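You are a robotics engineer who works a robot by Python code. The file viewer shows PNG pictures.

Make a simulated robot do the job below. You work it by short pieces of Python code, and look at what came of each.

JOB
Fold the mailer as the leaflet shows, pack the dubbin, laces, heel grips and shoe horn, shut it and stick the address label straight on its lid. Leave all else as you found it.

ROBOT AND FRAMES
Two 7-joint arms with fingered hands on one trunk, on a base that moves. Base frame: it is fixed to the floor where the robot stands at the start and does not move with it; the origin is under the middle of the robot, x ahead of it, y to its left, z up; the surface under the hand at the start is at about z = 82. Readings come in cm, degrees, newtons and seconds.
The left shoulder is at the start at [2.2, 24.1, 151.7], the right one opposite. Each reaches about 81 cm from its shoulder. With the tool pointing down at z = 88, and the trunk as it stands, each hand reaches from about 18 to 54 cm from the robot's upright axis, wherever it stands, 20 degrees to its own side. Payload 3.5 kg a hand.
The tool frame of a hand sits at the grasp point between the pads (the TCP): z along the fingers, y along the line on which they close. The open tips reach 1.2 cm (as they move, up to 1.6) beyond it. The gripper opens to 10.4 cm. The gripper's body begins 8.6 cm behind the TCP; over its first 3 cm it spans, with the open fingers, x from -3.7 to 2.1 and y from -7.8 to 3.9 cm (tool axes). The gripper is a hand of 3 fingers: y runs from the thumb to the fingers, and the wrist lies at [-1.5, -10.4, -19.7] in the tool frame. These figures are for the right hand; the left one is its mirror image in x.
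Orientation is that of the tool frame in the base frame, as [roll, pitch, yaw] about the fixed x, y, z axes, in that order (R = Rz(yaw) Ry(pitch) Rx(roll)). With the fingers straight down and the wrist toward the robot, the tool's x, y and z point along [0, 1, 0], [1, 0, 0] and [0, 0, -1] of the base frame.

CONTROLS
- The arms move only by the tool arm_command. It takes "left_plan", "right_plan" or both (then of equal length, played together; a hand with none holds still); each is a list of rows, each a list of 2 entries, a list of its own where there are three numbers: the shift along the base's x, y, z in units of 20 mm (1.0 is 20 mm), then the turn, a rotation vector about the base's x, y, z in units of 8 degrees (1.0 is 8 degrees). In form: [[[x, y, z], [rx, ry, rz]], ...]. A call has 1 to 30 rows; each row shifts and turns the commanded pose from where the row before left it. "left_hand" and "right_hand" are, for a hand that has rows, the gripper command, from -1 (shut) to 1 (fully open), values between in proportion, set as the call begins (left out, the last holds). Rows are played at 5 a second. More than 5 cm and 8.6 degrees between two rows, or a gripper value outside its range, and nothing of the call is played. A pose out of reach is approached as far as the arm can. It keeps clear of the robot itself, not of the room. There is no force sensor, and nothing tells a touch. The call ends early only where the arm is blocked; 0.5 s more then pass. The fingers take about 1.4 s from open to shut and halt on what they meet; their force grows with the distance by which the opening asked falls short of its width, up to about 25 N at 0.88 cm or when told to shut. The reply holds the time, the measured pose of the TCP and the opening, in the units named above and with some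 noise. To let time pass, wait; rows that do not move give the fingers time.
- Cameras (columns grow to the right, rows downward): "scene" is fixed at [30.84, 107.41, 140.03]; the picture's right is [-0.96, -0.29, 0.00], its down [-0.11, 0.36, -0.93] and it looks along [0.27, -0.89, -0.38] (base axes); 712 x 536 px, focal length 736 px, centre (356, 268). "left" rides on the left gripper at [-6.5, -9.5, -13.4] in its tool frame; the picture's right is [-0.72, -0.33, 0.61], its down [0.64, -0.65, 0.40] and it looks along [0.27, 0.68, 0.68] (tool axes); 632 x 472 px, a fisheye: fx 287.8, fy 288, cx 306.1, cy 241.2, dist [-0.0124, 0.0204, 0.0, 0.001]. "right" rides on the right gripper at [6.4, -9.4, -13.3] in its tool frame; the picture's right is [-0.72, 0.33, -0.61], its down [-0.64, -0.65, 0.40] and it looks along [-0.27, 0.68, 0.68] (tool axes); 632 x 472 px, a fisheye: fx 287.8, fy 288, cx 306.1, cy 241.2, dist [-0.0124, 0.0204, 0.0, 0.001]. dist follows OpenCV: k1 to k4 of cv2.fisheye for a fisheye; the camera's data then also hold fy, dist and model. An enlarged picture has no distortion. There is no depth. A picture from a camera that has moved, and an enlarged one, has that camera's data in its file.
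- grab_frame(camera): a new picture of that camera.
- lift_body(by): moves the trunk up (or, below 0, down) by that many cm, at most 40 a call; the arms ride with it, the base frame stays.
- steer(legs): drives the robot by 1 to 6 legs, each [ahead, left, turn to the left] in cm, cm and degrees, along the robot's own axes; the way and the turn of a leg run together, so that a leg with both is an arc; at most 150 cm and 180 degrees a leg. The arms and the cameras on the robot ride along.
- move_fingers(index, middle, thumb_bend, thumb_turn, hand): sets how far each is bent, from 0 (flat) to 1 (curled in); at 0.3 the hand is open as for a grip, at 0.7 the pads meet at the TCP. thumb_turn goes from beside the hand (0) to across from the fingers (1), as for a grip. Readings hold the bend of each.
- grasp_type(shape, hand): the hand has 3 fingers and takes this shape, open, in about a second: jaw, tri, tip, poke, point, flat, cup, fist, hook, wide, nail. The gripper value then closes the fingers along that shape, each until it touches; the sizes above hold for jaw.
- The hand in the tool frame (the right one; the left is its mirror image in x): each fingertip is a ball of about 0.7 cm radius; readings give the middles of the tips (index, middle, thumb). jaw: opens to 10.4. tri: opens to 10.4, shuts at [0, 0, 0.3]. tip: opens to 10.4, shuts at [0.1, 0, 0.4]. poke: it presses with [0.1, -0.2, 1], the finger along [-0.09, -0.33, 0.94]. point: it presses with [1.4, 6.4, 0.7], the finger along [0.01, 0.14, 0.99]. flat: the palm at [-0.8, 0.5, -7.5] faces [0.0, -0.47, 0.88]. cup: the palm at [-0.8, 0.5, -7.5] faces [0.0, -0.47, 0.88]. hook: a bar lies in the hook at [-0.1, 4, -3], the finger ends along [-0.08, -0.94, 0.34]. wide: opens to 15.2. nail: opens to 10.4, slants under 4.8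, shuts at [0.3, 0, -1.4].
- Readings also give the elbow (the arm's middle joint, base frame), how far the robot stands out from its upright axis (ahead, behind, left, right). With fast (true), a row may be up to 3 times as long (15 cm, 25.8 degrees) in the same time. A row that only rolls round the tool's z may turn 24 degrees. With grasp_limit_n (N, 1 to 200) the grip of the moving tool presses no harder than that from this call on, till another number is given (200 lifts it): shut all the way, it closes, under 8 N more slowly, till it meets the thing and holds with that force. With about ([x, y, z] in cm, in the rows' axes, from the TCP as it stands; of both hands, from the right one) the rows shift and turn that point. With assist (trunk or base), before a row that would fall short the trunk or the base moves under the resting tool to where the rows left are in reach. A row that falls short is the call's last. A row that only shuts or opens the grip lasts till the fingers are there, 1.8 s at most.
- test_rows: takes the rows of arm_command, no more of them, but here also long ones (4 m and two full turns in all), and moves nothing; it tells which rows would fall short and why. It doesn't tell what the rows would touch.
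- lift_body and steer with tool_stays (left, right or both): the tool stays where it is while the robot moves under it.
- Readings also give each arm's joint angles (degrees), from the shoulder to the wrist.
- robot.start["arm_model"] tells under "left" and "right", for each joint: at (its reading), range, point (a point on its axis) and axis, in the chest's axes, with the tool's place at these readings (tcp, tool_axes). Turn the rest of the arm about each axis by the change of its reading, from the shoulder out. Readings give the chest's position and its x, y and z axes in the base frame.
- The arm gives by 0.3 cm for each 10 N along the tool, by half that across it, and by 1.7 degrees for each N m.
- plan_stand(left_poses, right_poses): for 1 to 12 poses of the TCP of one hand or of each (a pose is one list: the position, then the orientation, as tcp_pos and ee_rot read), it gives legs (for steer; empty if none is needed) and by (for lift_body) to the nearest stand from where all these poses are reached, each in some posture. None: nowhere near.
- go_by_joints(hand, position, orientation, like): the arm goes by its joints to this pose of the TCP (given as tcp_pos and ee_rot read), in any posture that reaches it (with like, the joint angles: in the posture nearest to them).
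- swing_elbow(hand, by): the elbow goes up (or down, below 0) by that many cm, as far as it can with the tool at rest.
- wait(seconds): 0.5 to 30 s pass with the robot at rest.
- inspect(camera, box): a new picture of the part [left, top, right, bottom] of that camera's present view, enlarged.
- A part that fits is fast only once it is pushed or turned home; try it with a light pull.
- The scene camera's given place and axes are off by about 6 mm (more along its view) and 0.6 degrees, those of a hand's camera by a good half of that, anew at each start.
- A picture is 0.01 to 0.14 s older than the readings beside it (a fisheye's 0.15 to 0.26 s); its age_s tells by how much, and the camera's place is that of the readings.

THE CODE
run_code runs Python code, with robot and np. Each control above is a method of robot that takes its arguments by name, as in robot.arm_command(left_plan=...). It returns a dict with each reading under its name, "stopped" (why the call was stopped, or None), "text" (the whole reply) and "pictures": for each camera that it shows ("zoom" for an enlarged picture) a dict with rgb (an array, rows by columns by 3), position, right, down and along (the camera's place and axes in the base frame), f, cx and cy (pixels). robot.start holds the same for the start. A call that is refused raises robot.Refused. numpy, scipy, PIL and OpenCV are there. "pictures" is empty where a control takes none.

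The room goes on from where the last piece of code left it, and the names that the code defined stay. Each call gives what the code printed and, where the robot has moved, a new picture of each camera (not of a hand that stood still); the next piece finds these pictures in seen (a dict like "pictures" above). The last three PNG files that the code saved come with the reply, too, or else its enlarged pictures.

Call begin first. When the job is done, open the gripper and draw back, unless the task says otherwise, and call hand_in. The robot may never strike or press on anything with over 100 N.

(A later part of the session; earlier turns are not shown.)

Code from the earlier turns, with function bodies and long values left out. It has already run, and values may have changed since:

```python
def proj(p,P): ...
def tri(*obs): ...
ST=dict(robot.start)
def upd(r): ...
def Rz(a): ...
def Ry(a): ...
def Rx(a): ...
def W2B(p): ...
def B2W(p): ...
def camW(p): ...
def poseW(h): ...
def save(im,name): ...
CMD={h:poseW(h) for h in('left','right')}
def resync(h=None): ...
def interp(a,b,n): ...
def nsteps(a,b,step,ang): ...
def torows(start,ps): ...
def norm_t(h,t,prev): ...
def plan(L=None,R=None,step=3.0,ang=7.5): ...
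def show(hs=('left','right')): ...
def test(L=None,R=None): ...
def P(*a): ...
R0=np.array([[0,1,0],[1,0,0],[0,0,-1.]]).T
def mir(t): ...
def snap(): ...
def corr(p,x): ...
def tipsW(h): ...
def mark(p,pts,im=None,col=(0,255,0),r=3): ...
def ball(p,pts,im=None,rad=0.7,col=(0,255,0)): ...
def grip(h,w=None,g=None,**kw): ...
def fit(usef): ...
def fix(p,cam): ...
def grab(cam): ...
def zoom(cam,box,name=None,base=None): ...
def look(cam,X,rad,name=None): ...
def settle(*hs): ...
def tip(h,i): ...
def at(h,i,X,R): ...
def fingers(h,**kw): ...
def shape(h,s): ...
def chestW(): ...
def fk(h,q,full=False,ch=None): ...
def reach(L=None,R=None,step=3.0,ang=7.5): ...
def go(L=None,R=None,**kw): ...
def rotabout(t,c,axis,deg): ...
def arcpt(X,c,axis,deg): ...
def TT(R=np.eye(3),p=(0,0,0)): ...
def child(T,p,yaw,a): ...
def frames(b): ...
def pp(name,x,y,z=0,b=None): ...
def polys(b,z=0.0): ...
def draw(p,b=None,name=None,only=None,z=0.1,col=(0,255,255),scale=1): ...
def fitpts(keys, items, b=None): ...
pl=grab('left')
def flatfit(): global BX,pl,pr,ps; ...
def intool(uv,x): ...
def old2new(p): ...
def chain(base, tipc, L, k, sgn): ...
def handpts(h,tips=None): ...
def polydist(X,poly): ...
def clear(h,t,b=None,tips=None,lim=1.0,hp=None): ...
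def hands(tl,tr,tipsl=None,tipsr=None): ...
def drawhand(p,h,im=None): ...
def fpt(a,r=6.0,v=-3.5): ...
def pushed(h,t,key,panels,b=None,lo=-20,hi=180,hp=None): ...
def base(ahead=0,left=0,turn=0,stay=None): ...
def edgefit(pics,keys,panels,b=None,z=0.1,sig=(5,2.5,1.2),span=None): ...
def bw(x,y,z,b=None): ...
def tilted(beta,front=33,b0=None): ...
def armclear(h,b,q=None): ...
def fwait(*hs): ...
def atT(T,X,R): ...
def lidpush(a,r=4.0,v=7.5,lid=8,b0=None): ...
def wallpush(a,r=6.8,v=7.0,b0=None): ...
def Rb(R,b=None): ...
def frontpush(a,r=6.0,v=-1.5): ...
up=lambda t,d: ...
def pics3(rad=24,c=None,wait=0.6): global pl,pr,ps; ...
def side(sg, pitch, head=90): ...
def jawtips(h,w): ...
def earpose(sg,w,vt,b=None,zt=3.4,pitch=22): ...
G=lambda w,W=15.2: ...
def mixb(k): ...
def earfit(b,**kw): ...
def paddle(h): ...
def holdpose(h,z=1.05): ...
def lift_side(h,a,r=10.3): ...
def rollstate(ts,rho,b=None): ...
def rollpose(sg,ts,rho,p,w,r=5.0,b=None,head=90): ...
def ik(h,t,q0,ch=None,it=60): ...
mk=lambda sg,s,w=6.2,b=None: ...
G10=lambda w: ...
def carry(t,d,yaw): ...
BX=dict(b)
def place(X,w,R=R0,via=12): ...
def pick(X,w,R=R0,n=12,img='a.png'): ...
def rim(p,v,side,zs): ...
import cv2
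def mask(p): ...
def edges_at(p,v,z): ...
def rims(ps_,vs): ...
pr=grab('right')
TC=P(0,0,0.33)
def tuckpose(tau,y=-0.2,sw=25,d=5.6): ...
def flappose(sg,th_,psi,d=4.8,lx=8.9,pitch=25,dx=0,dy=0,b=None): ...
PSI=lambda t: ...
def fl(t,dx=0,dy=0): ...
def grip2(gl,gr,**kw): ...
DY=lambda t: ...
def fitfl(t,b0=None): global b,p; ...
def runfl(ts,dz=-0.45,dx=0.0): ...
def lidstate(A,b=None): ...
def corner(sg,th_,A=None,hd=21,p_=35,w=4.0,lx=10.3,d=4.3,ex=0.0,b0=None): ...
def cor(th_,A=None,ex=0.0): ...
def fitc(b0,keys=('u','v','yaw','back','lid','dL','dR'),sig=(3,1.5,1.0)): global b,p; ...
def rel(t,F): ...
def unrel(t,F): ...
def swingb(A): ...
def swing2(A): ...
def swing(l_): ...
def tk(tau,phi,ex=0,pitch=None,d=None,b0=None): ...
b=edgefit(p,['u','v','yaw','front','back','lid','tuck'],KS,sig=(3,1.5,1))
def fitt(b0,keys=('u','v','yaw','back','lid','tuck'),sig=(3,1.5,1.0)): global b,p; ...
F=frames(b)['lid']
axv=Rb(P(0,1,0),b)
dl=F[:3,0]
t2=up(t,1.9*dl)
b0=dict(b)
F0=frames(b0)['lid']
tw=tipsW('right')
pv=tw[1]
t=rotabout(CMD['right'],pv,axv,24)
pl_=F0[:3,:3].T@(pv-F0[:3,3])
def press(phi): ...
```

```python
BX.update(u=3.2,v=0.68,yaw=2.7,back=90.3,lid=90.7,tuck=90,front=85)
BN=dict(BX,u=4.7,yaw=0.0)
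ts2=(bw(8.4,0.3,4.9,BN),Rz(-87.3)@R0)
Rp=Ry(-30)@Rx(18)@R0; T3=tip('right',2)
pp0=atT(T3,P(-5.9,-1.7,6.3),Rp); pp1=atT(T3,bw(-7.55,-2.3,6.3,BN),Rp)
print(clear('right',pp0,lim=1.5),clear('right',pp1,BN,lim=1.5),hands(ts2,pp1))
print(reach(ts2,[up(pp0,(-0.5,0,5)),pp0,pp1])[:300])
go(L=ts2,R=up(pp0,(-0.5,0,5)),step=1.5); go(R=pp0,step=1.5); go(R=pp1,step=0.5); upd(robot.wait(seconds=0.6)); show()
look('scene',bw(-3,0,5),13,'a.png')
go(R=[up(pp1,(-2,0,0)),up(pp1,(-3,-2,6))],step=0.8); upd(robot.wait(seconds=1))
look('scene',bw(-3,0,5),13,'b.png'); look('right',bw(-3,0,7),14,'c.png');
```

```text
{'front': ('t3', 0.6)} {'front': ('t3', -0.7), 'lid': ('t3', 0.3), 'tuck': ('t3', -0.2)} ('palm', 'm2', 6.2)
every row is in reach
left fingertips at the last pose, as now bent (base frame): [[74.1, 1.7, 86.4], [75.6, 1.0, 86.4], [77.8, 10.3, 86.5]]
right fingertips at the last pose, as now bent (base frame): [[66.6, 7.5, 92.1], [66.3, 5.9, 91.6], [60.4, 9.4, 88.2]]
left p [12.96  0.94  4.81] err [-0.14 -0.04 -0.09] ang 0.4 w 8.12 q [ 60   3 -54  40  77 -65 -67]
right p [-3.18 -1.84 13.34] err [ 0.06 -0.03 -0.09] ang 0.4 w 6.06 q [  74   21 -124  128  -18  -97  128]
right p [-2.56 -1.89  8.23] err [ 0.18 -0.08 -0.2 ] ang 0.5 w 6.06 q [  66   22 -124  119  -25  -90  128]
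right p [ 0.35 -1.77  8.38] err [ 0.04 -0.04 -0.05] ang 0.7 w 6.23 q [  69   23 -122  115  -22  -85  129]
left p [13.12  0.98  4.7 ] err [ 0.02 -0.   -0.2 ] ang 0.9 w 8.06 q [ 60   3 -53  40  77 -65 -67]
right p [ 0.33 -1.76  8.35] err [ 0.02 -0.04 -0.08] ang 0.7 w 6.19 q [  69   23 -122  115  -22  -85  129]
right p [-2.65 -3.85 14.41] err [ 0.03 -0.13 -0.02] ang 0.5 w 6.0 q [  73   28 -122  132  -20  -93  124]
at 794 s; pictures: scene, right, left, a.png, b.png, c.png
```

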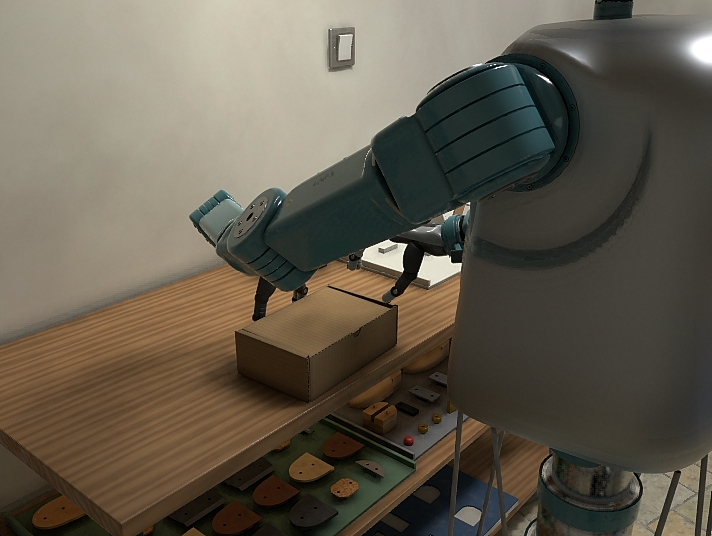

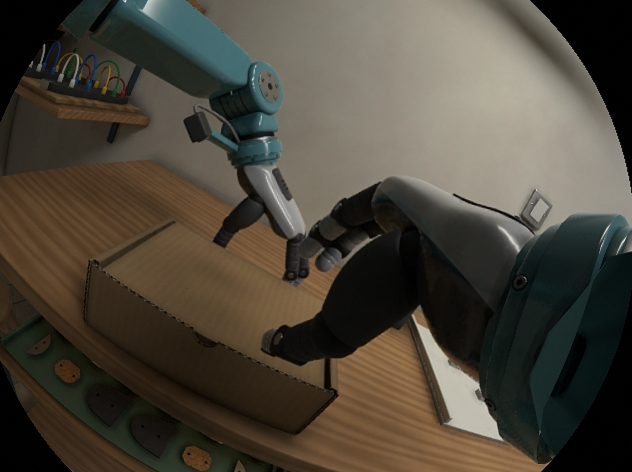

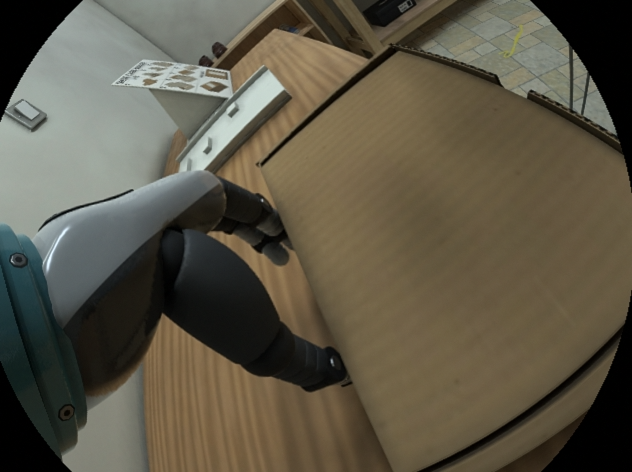

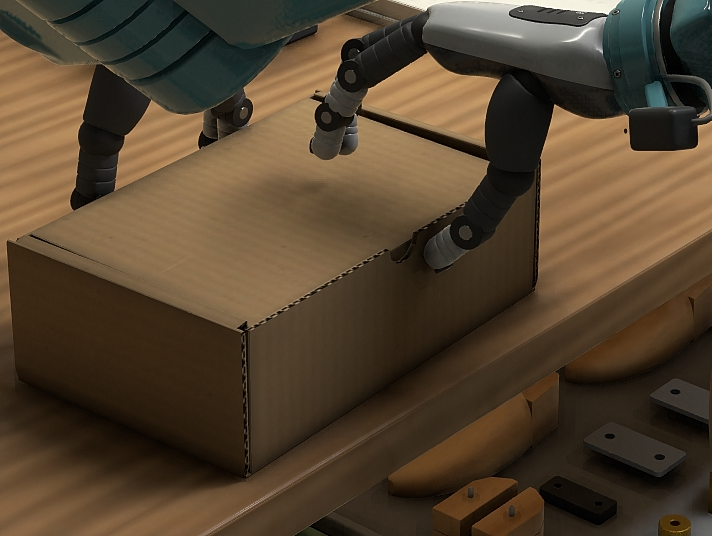

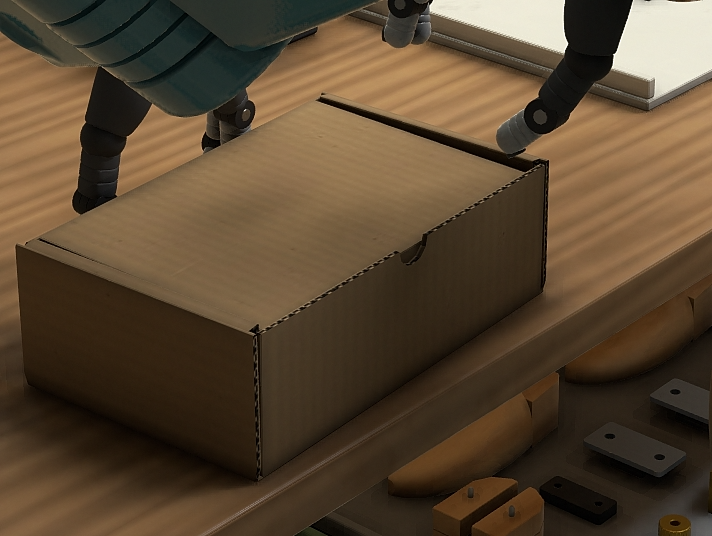

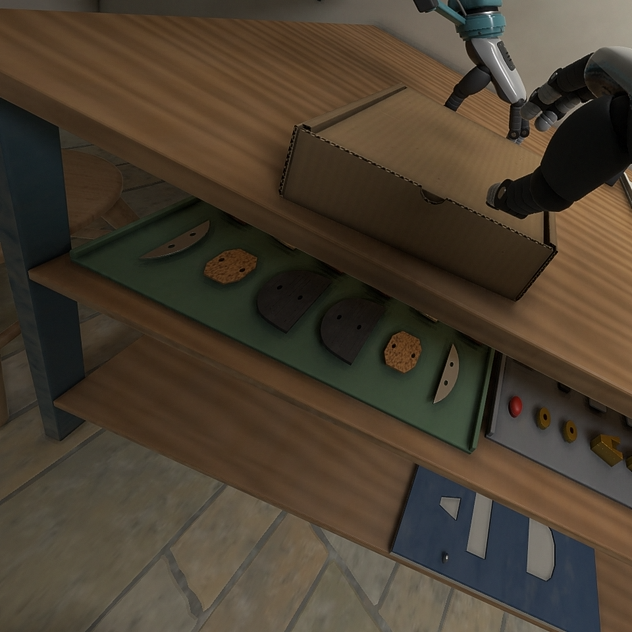

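```python
go(L=[up(ts2,(0.8,0,0.5)),up(ts2,(0,2,9)),(P(4,22,18),Rz(-60)@R0)],R=[CMD['right'],(P(-2,-12,17),Ry(-20)@Rx(10)@R0),(P(0,-20,17),Ry(-15)@R0)],step=2.5)
p=pics3(18,bw(0,0,5,BN)); KC=['base','sL','sR','iL','iR','front','lid']
b=edgefit(p,['u','v','yaw','front','back','lid','sL','sR'],KC,b=dict(BN,u=4.4,front=89),sig=(4,2,1)); BX.update(b)
draw(pl,b,'a.png',only=KC,scale=1.5); draw(pr,b,'b.png',only=KC,scale=1.5)
go(R=(P(17,-30,14),Ry(-20)@R0)); upd(robot.wait(seconds=0.6))
L1=look('right',P(33,-25,8),10,'c.png')
```

```text
left p [ 4.   22.14 17.94] err [-0.    0.14 -0.06] ang 0.4 w 8.09 q [ 44  54 -40 109  78 -69 -21]
right p [ -0.   -20.09  17.02] err [-0.   -0.09  0.02] ang 0.1 w 6.0 q [  94   55 -122  140   10  -78  106]
{'u': 4.28, 'v': 0.66, 'yaw': 3.05, 'front': 87.74, 'back': 91.54, 'lid': 89.14, 'sL': 88.18, 'sR': 94.47} -0.2
right p [ 17.05 -30.13  13.94] err [ 0.05 -0.13 -0.06] ang 0.4 w 6.0 q [  93   54 -122  100    9  -40  101]
at 800 s; pictures: scene, right, left, a.png, b.png, c.png
```

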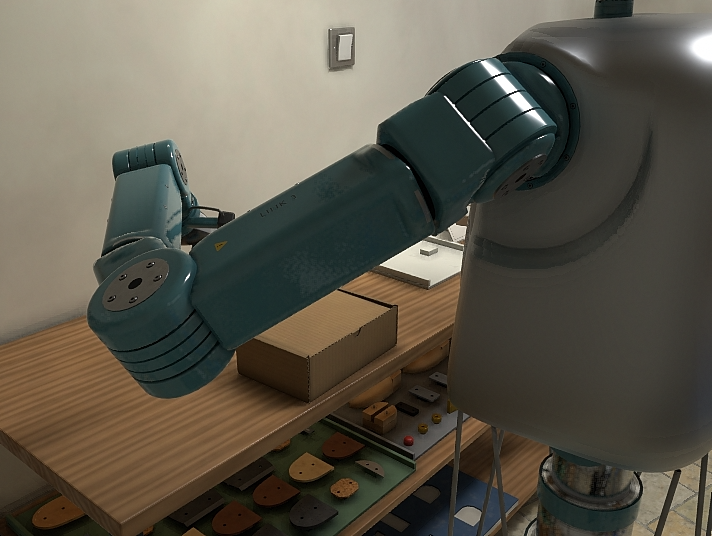

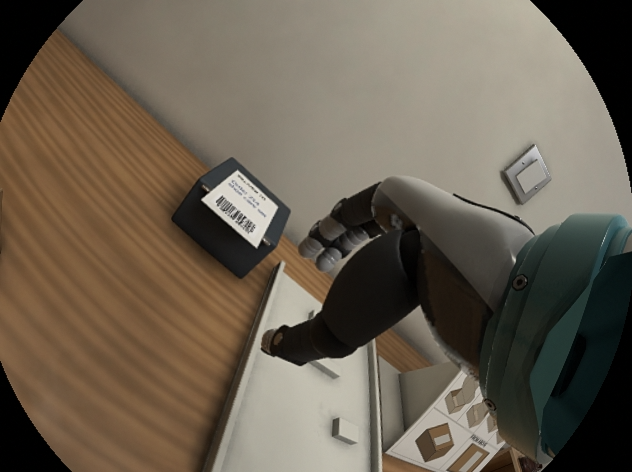

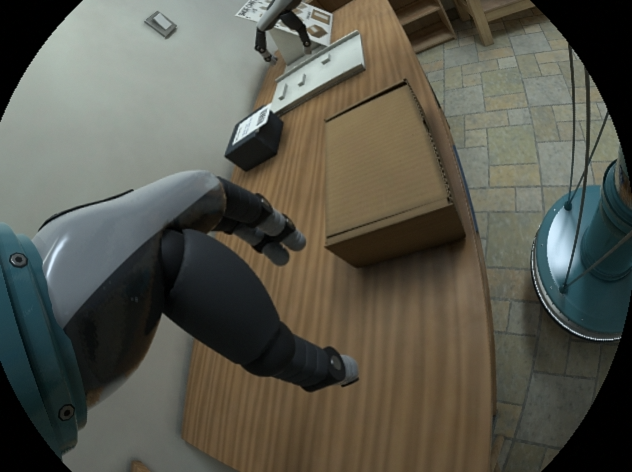

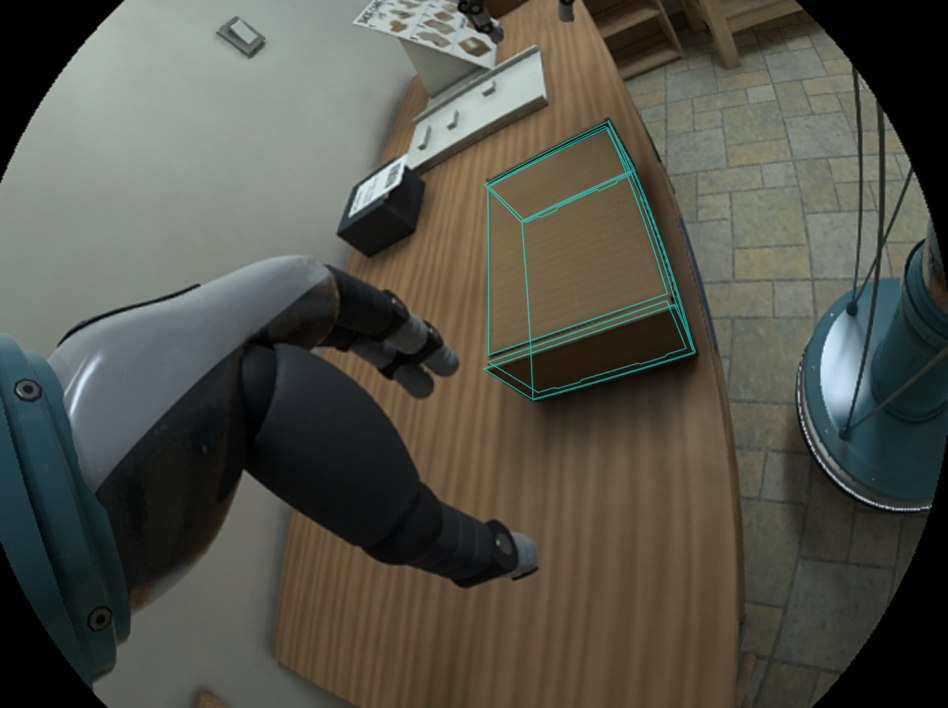

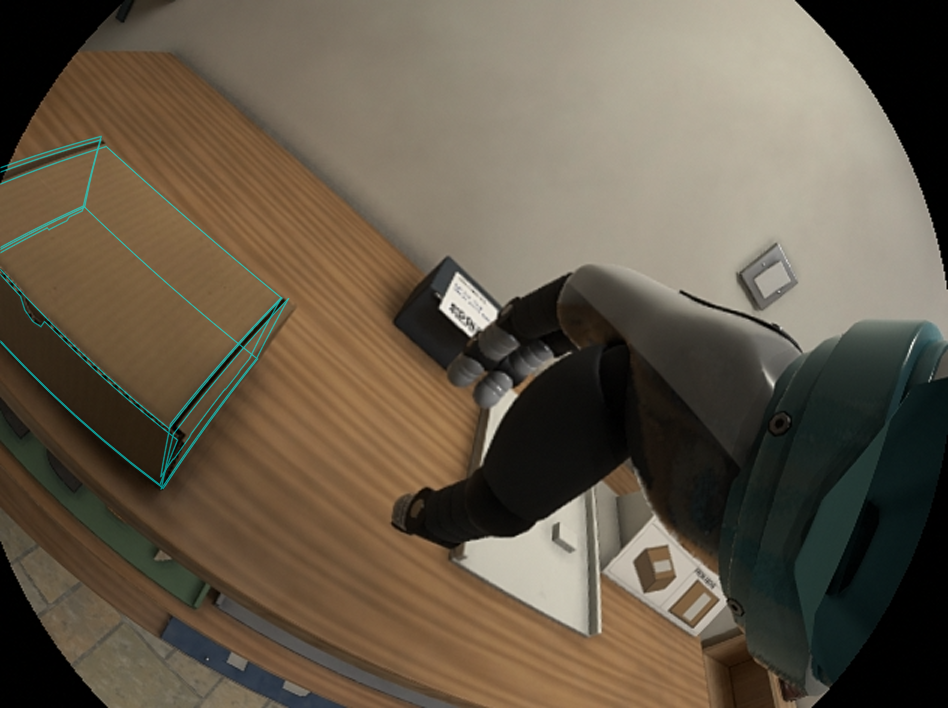

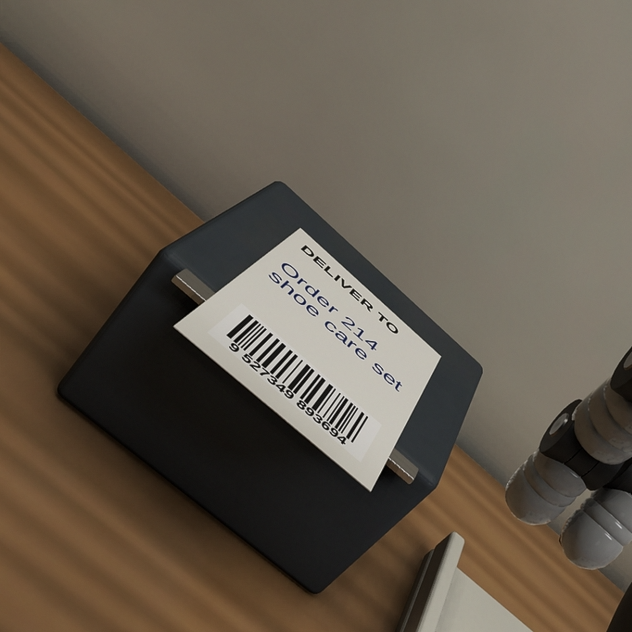

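```python
BX.update(sR=88.3,sL=87.5)
go(R=(P(24,-38,17),Rz(15)@Ry(-5)@R0)); upd(robot.wait(seconds=0.6))
L2=look('right',P(33,-25,8),10,'a.png')
go(R=(P(20,-24,11),Rz(-25)@Ry(-40)@R0)); upd(robot.wait(seconds=0.6))
L3=look('right',P(33,-25,8),10,'b.png')
L4=look('left',P(33,-25,8),10,'c.png')
print([q['position'] for q in (L1,L2,L3,L4)])
```

```text
right p [ 24.06 -38.16  17.07] err [ 0.06 -0.16  0.07] ang 0.4 w 6.0 q [ 72  44 -65  55  80 -46 -12]
right p [ 20.04 -24.19  10.91] err [ 0.04 -0.19 -0.09] ang 0.4 w 6.0 q [ 40  27 -60  85 -34 -72  91]
[array([  3.36, -23.23,  23.35]), array([ 11.78, -34.41,  29.66]), array([  8.26, -11.04,  15.05]), array([-6.46, 26.76, 30.43])]
at 806 s; pictures: scene, right, a.png, b.png, c.png
```

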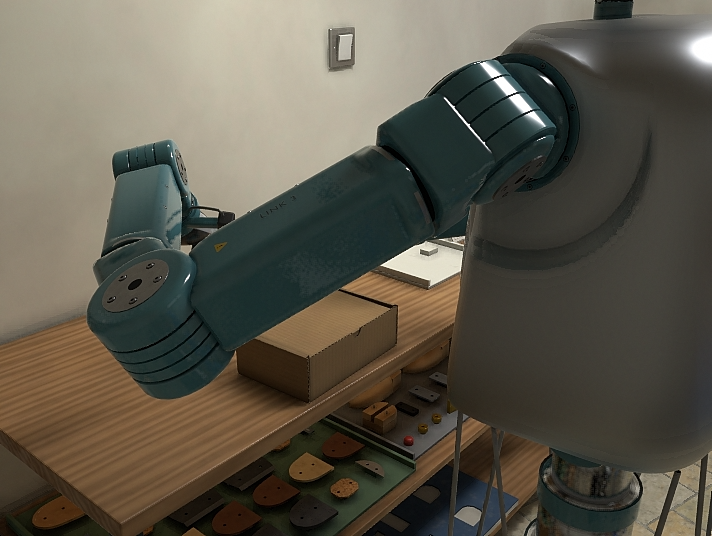

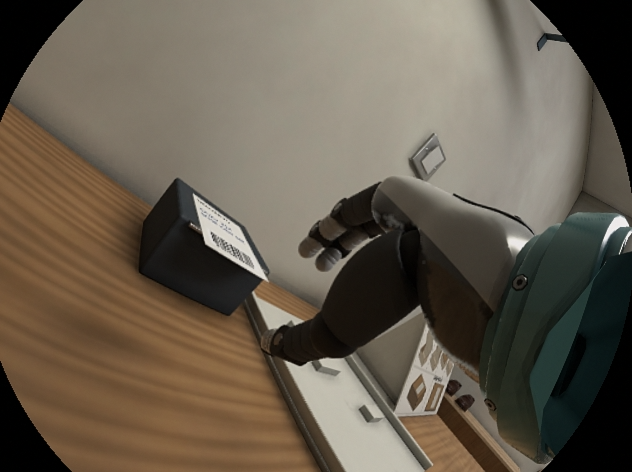

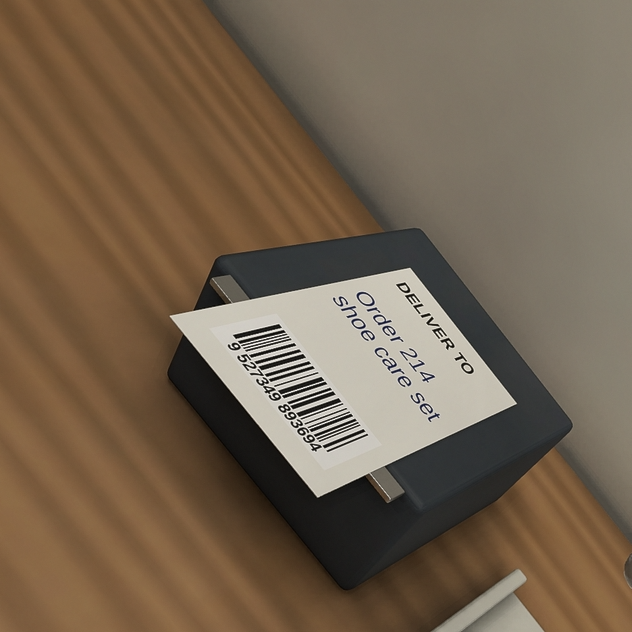

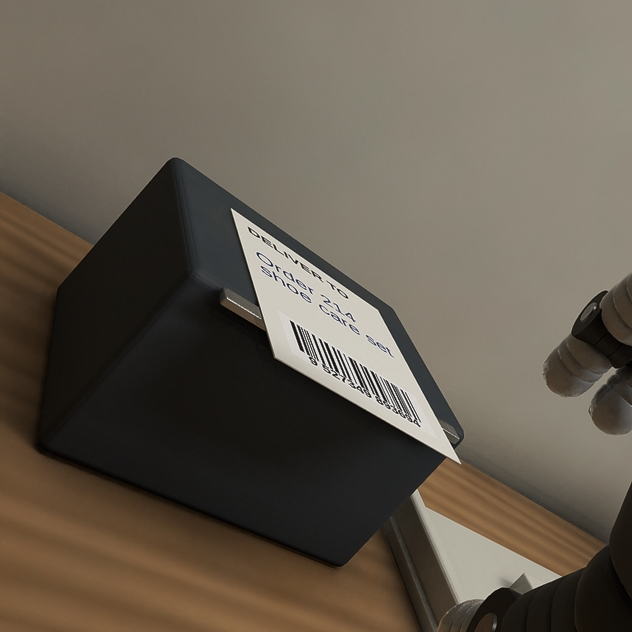

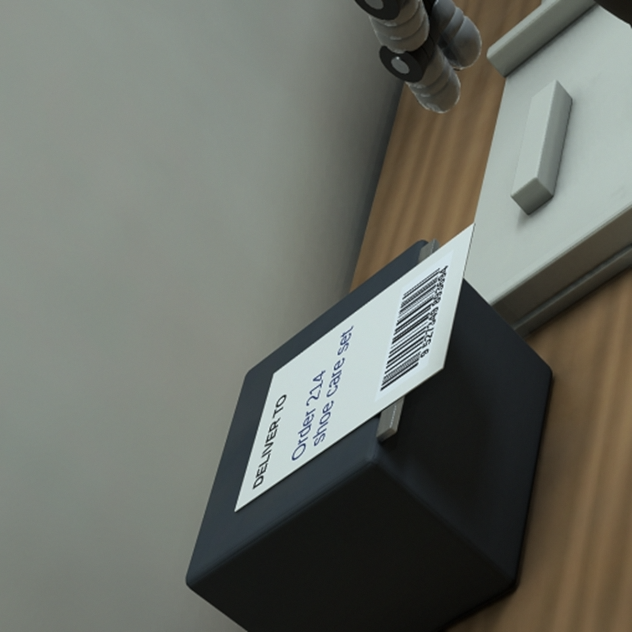

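```python
Q={'NL':[(L1,(173,326)),(L2,(169,316)),(L3,(275,357)),(L4,(443,368))],
'NR':[(L1,(370,491)),(L2,(318,497)),(L3,(461,463)),(L4,(474,223))],
'FL':[(L1,(301,228)),(L2,(411,268)),(L3,(231,208)),(L4,(235,511))],
'FR':[(L1,(441,356)),(L2,(516,403)),(L3,(385,319)),(L4,(274,373))],
'barL':[(L1,(173,279)),(L2,(211,280)),(L3,(221,295))],
'barR':[(L1,(413,478)),(L2,(391,499))],
'blkBL':[(L1,(57,393)),(L2,(167,377)),(L3,(38,447))],
'blkBR':[(L1,(317,594)),(L2,(346,589)),(L3,(340,567))]}
LC={}
for k,v in Q.items(): LC[k],e=tri(*v); print(k,LC[k],e)
print(np.linalg.norm(LC['NL']-LC['NR']),np.linalg.norm(LC['FL']-LC['FR']),np.linalg.norm(LC['NL']-LC['FL']),np.linalg.norm(LC['NR']-LC['FR']))
d=LC['FL']+LC['FR']-LC['NL']-LC['NR']; print(np.degrees(np.arctan2(d[1],d[0])))
for h in('right',):
    X_,R_,pts,ax=fk(h,ST[h+'_joint angles'],full=True); print(np.round(pts,1).tolist())
```

```text
NL [ 27.48 -20.74   7.45] [0.05 0.07 0.09 0.1 ]
NR [ 27.41 -28.32   7.46] [0.06 0.07 0.05 0.08]
FL [ 38.92 -20.93   7.42] [0.04 0.04 0.04 0.04]
FR [ 38.64 -28.59   7.45] [0.12 0.13 0.37 0.16]
barL [ 30.1  -19.54   7.18] [0.1  0.07 0.17]
barR [ 30.02 -29.52   7.21] [0.02 0.02]
blkBL [ 30.95 -18.78  -0.1 ] [0.04 0.11 0.13]
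blkBR [ 30.86 -30.5   -0.12] [0.04 0.05 0.04]
7.573742098779439 7.662439861437362 11.433068135860147 11.230813710471615
-1.1563108961973432
[[-36.9, -17.2, 45.9], [-37.0, -23.9, 45.9], [-32.3, -28.0, 39.3], [-19.5, -35.4, 24.0], [-12.1, -30.4, 21.1], [0.7, -16.6, 19.5], [5.5, -18.9, 18.2]]
at 806 s; pictures: none, as the robot has not moved
```

```python
Rl=Rz(-1)@Ry(-63)@R0
tg=atT(TC,P(28.6,-24.55,7.45),Rl); pre=up(tg,(-4.5,0,0.2))
print(reach(None,[up(tg,(-7,0,3)),pre,tg])[:400])
print(tg[0]+Rl@P(-1.5,-10.4,-19.7),tg[0]+Rl@P(6.4,-9.4,-13.3),clear('right',pre,tips=jawtips('right',3),lim=4),clear('right',up(tg,(-7,0,3)),tips=jawtips('right',3),lim=4))
```

```text
every row is in reach
right fingertips at the last pose, as now bent (base frame): [[82.5, -24.0, 92.7], [81.8, -25.5, 92.7], [79.0, -23.2, 86.1]]
[  6.01 -25.66   7.28] [ 12.3  -17.86   5.26] {'table': ('cam', 3.3)} {}
at 806 s; pictures: scene
```

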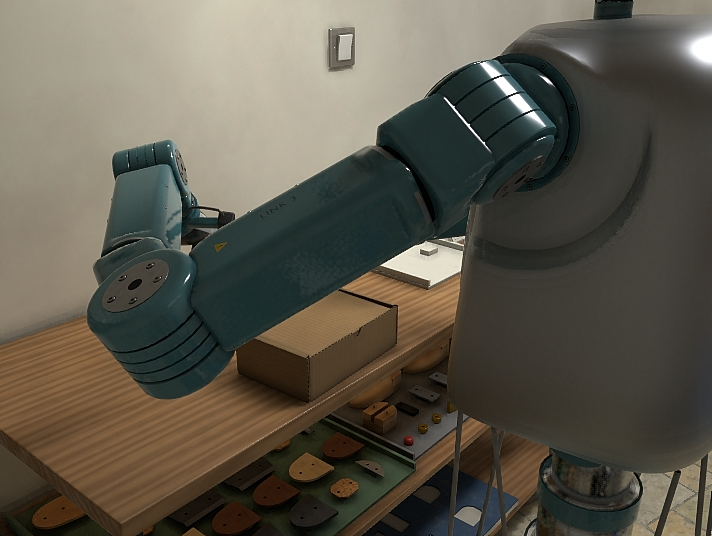

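```python
go(R=[up(tg,(-7,-0.5,4)),pre],gr=G10(3.0),step=1.5); fwait('right'); settle('right')
X_,R_,pts,ax=fk('right',ST['right_joint angles'],full=True); print(np.round(pts,1).tolist())
look('left',P(12,-25,6),22,'a.png'); look('right',P(27,-24.5,7.4),7,'b.png');
```

```text
right p [ 23.83 -24.71   7.85] err [ 0.03 -0.16  0.05] ang 0.2 w 2.86 q [ 42  26 -72  54 -85 -52 146]
right [[0.59, 2.25, 0.39], [-1.07, 2.2, 0.42], [0.07, -2.24, 0.29]] [0.58, 0.59, 0.59, 1.0]
right p [ 23.78 -24.53   7.87] err [-0.02  0.01  0.07] ang 0.4 w 2.86 q [ 42  26 -72  54 -84 -52 146]
[[-36.9, -17.2, 45.9], [-37.0, -23.9, 45.9], [-32.1, -27.9, 39.5], [-19.2, -35.0, 24.0], [-12.3, -33.6, 17.8], [1.5, -25.6, 7.6], [6.9, -25.7, 8.5]]
at 810 s; pictures: scene, right, a.png, b.png
```

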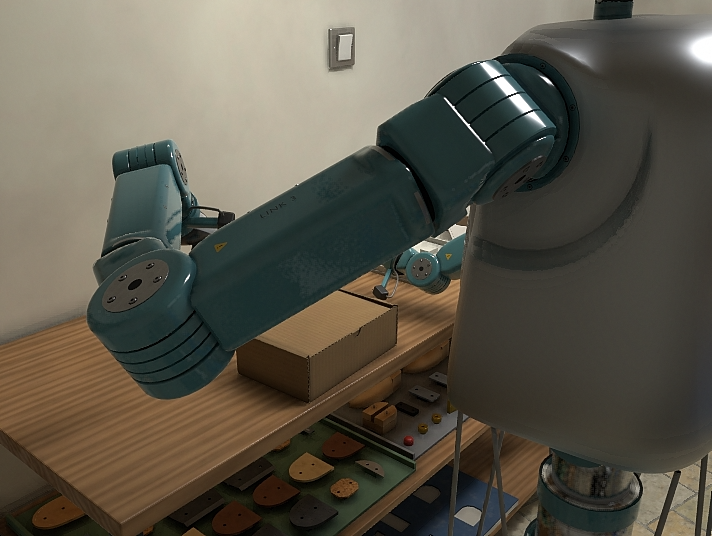

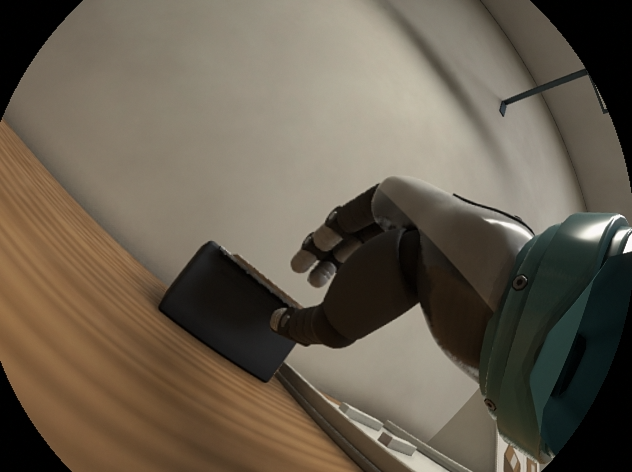

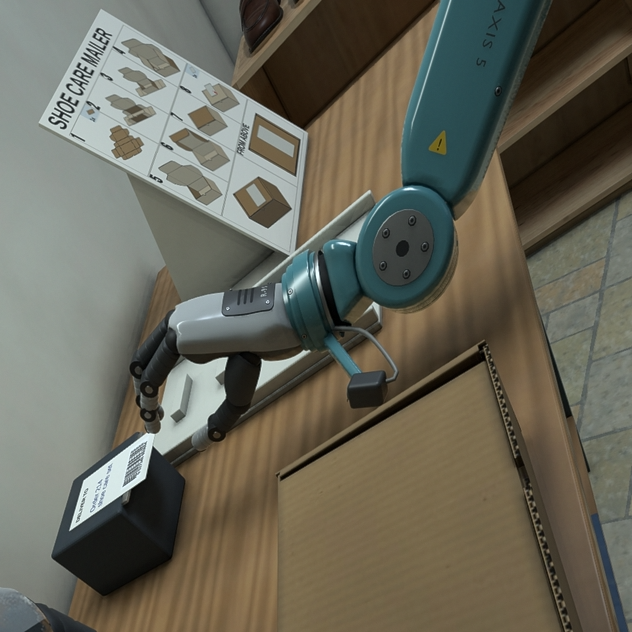

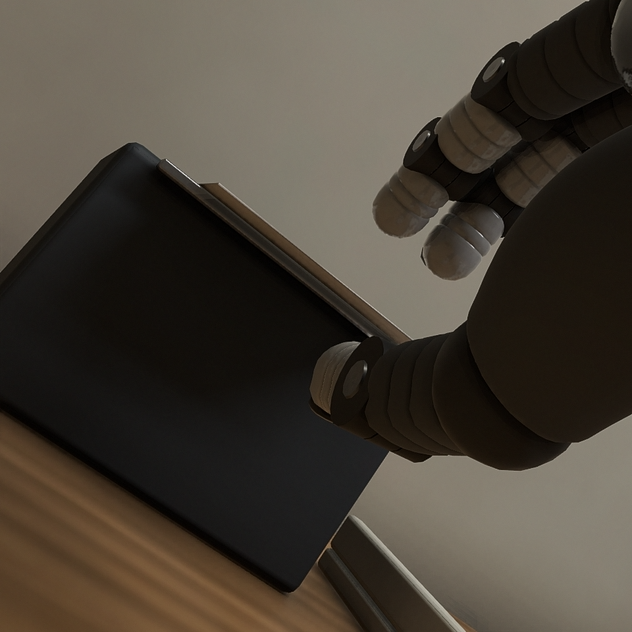

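```python
go(R=tg,step=1.0); print(tipsW('right'))
look('right',P(28,-24.5,7.4),5,'a.png')
grip('right',g=-1,grasp_limit_n=12); fwait('right'); print(tipsW('right')); show(['right'])
look('right',P(28,-24.5,7.4),5,'b.png'); look('left',P(31,-25,7.4),9,'c.png');
```

```text
right p [ 28.42 -24.53   7.6 ] err [0.11 0.01 0.  ] ang 0.2 w 2.86 q [ 50  14 -77  27 -92 -50 163]
[[ 29.8  -23.96   9.43]
 [ 29.77 -25.62   9.37]
 [ 27.66 -24.45   5.47]]
right w 0.05 tips [[0.65, 0.61, 0.51], [-1.03, 0.66, 0.4], [-0.01, -0.71, 0.3]] bend [0.69, 0.7, 0.7, 1.0]
right [[0.67, 0.52, 0.3], [-1.03, 0.66, 0.4], [-0.01, -0.71, 0.3]] [0.7, 0.7, 0.7, 1.0]
[[ 28.89 -23.98   8.15]
 [ 29.01 -25.69   8.23]
 [ 28.33 -24.66   7.05]]
right p [ 28.38 -24.64   7.82] err [ 0.07 -0.1   0.22] ang 0.5 w 0.05 q [ 50  14 -77  27 -92 -50 163]
at 814 s; pictures: scene, right, a.png, b.png, c.png
```

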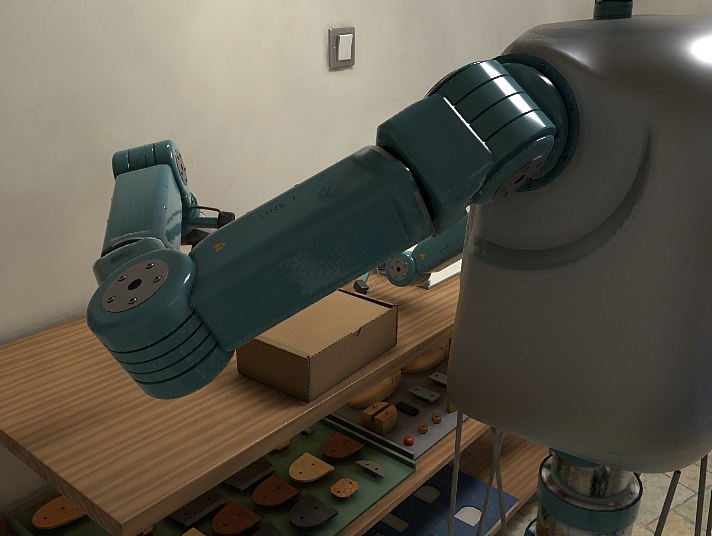

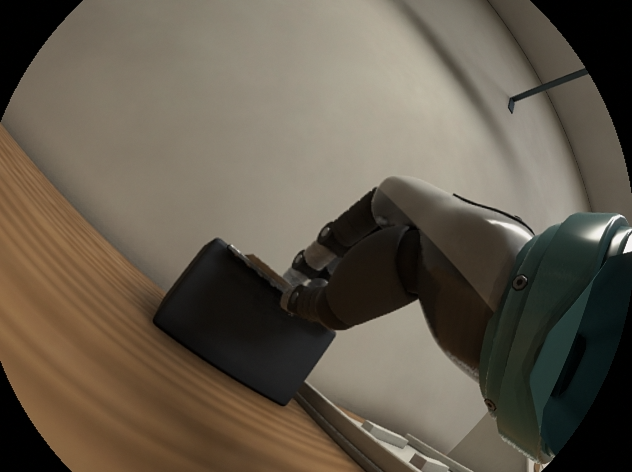

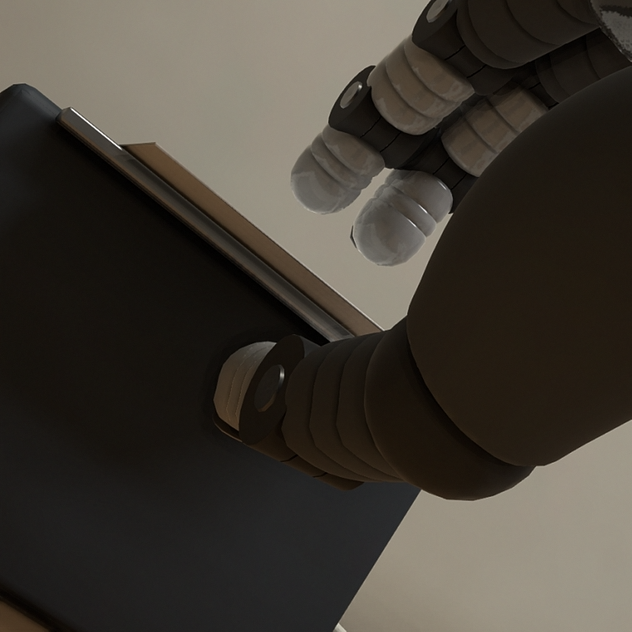

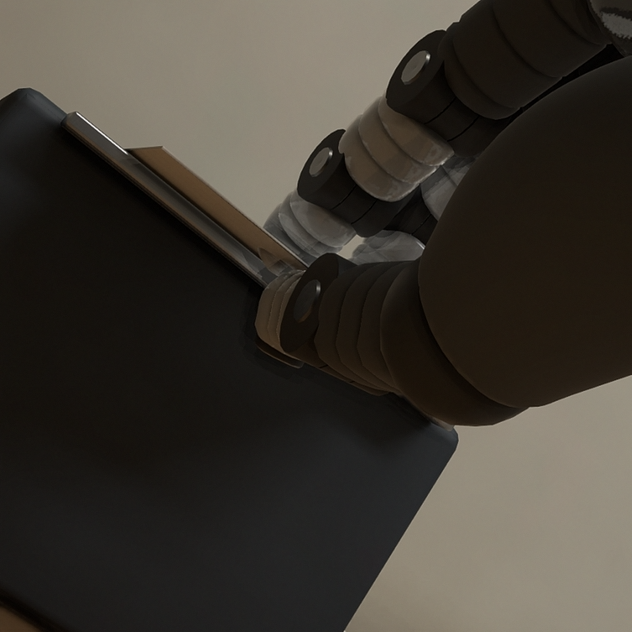

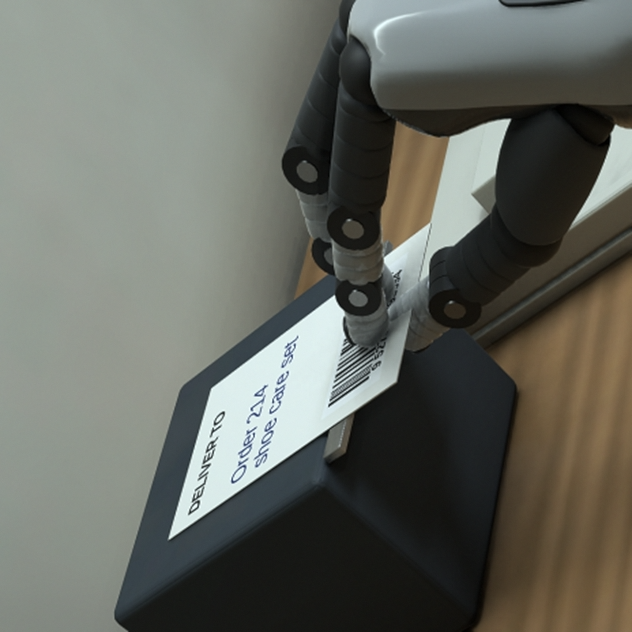

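```python
t1=rotabout(up(tg,(-1.2,0,1.2)),tg[0]+P(-1.2,0,1.2),P(0,1,0),-3)
go(R=t1,step=0.35,ang=2); upd(robot.wait(seconds=0.6)); show(['right']); print(tipsW('right'))
look('right',P(28,-24.5,7.4),6,'b.png'); look('left',P(31,-25,7.4),9,'c.png');
```

```text
right p [ 27.16 -24.58   8.84] err [ 0.05 -0.03  0.04] ang 0.2 w 0.05 q [ 47  18 -75  37 -90 -53 158]
right p [ 27.18 -24.59   8.83] err [ 0.07 -0.05  0.03] ang 0.2 w 0.05 q [ 47  18 -75  37 -90 -53 158]
[[ 27.78 -23.99   9.18]
 [ 27.76 -25.78   9.07]
 [ 27.16 -24.6    8.06]]
at 816 s; pictures: scene, right, b.png, c.png
```

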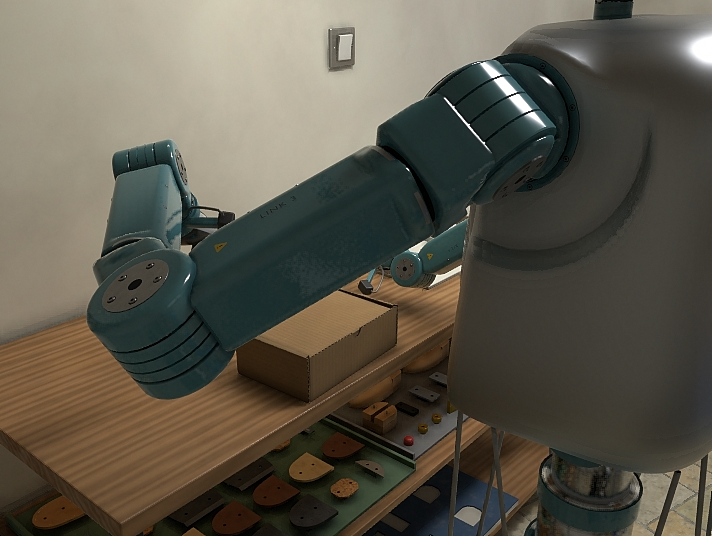

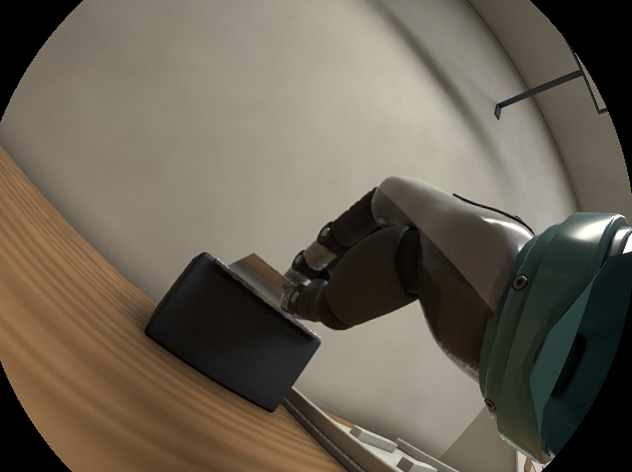

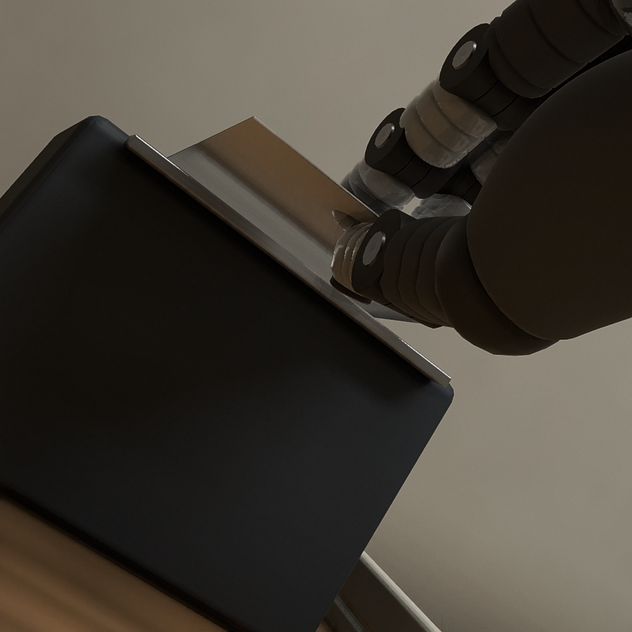

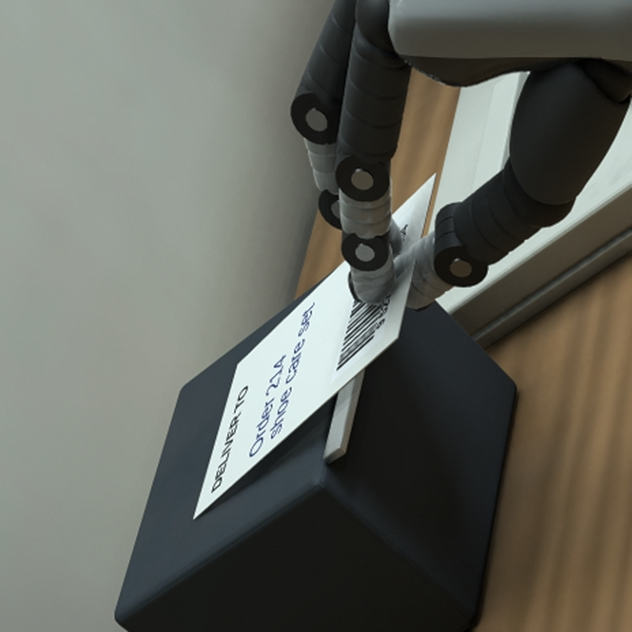

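```python
t2=(P(25.5,-24.55,13.5),Rz(-1)@Ry(-70)@R0)
go(R=t2,step=0.7,ang=2); upd(robot.wait(seconds=0.8)); print(tipsW('right'))
A1=look('right',P(30,-24.5,12),8,'b.png'); A2=look('left',P(30,-25,11),10,'c.png');
```

```text
right p [ 25.46 -24.58  13.57] err [-0.04 -0.03  0.07] ang 0.3 w 0.05 q [ 44  28 -71  57 -87 -54 145]
[[ 25.95 -23.93  13.8 ]
 [ 26.05 -25.76  13.86]
 [ 25.49 -24.6   12.95]]
at 819 s; pictures: scene, right, b.png, c.png
```

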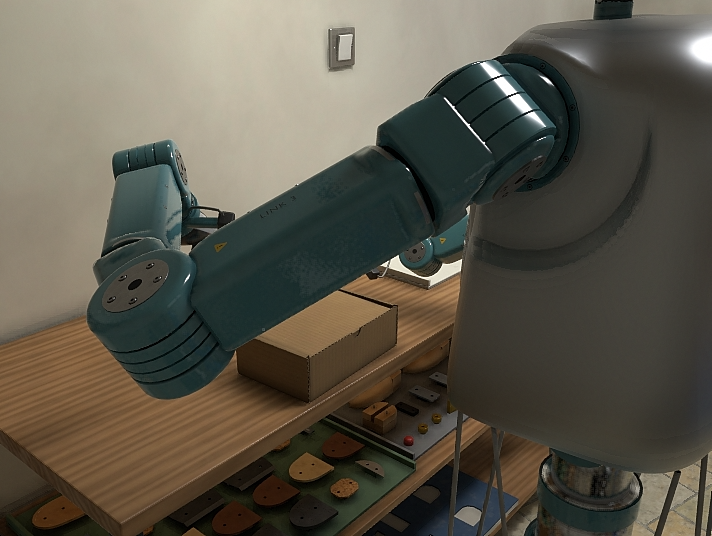

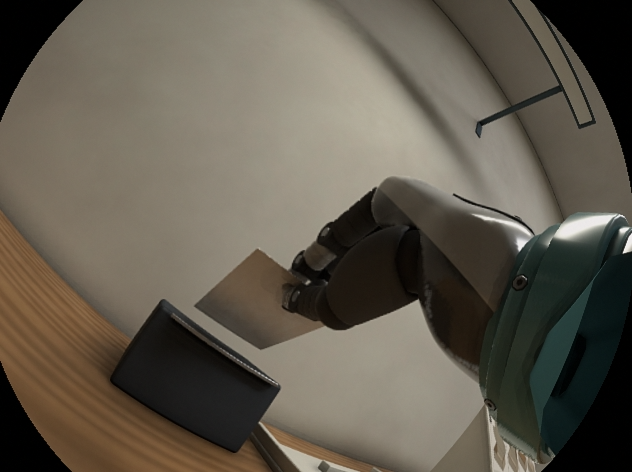

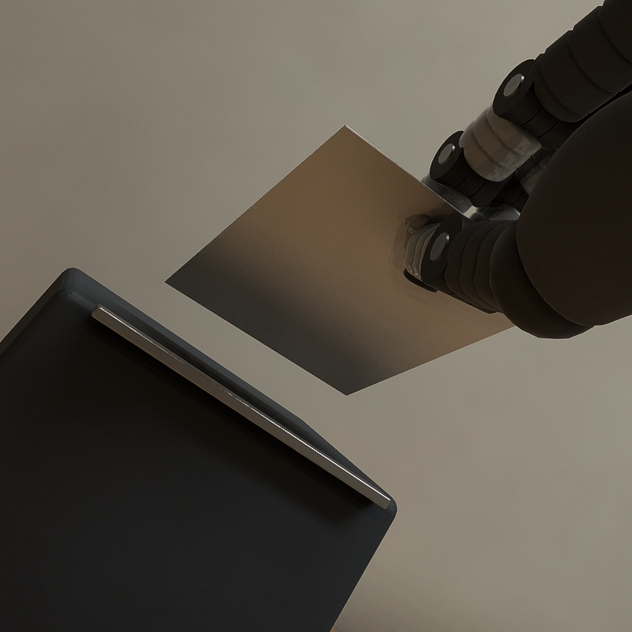

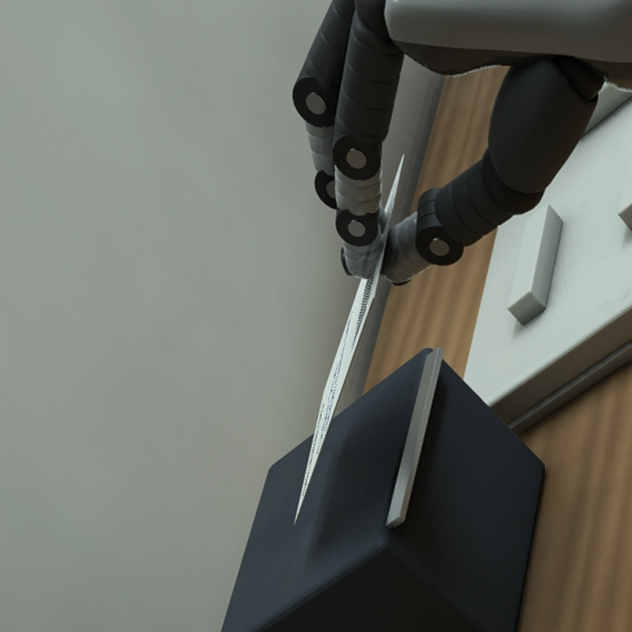

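```python
from scipy.optimize import least_squares
LL,LW=11.35,7.6
LP={'NL':P(-LL/2,LW/2,0),'NR':P(-LL/2,-LW/2,0),'FL':P(LL/2,LW/2,0),'FR':P(LL/2,-LW/2,0)}
def labfit(obs,x0):
    def f(x):
        R=Rz(x[5])@Ry(x[4])@Rx(x[3]); r=[]
        for pic,k,uv in obs:
            X=R@LP[k]+x[:3]; r+=list((proj(pic,X)-np.array(uv))/pic['f']*np.linalg.norm(X-pic['position']))
        return r
    o=least_squares(f,x0); print(np.round(o.x,2),np.round(o.fun,2)); x=o.x
    return (x[:3],Rz(x[5])@Ry(x[4])@Rx(x[3]))
lab=labfit([(A1,'NL',(345,125)),(A1,'FL',(164,282)),(A1,'FR',(347,395)),(A2,'NR',(403,155)),(A2,'FL',(295,524))],[30,-24.5,11.4,0,24,-1])
hp_,hR=poseW('right'); LT=(hR.T@(lab[0]-hp_),hR.T@lab[1]); print(LT[0]); print(np.round(LT[1],3))
print({k:np.round(lab[1]@v+lab[0],2).tolist() for k,v in LP.items()})
print((tipsW('right')-lab[0])@lab[1])
```

```text
[ 29.57 -24.53  11.42  -2.78  25.18  -2.44] [-0.    0.01 -0.04  0.01  0.01  0.01  0.01 -0.02 -0.03  0.  ]
[ 0.13 -0.61  4.58]
[[-0.02  1.    0.03]
 [-0.09 -0.04  0.99]
 [ 1.    0.02  0.09]]
{'NL': [24.52, -20.52, 13.67], 'NR': [24.35, -28.11, 14.0], 'FL': [34.78, -20.95, 8.84], 'FR': [34.62, -28.55, 9.17]}
[[-4.31  0.42  0.63]
 [-4.17 -1.41  0.67]
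 [-4.33 -0.22 -0.36]]
at 819 s; pictures: none, as the robot has not moved
```

```python
pl=grab('left'); save(pl['rgb'],'a.png')
zz=look('left',P(13,-71,7),10,'b.png')
```

```text
at 819 s; pictures: a.png, b.png
```

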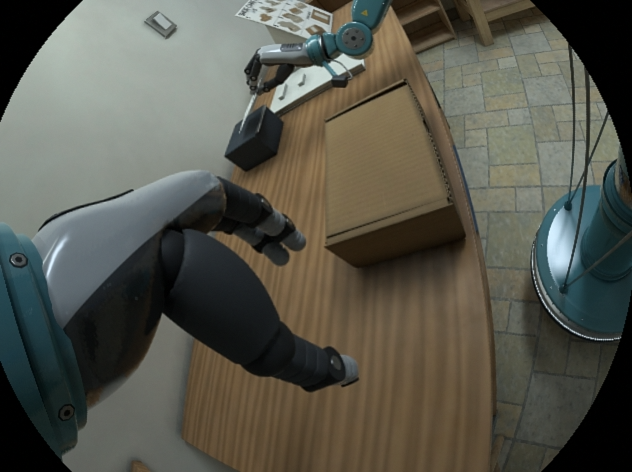

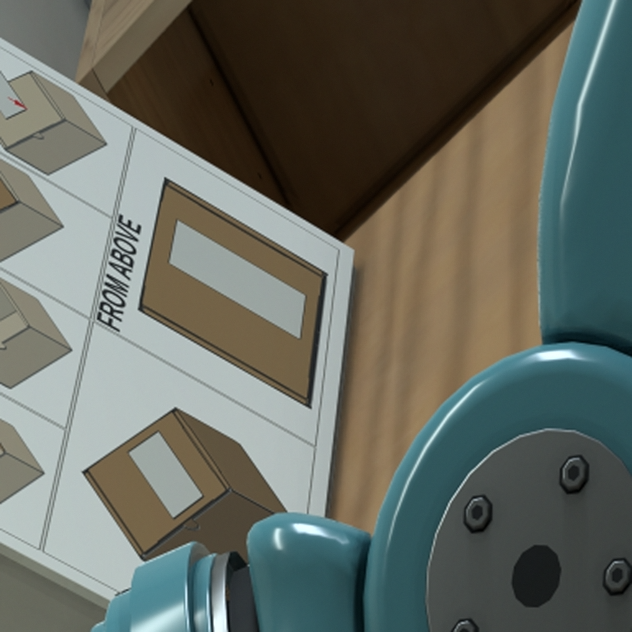

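```python
src=np.float32([(140,309),(165,178),(328,274),(310,407)]); dst=np.float32([(7.3,11.4),(7.3,-11.4),(-7.3,-11.4),(-7.3,11.4)])
H=cv2.getPerspectiveTransform(src,dst)
c_=cv2.perspectiveTransform(np.float32([[(168,262),(177,219),(306,296),(301,339)]]),H)[0]; print(c_,c_.mean(0))
H2=cv2.getPerspectiveTransform(src,np.float32([(100,100),(100+684,100),(784,538),(100,538)]))
save(cv2.warpPerspective(zz['rgb'],H2,(884,638),flags=cv2.INTER_CUBIC),'a.png')
```

```text
[[ 5.82  1.71]
 [ 5.74 -5.92]
 [-5.72 -5.69]
 [-5.8   1.65]] [ 0.01 -2.06]
at 819 s; pictures: a.png
```

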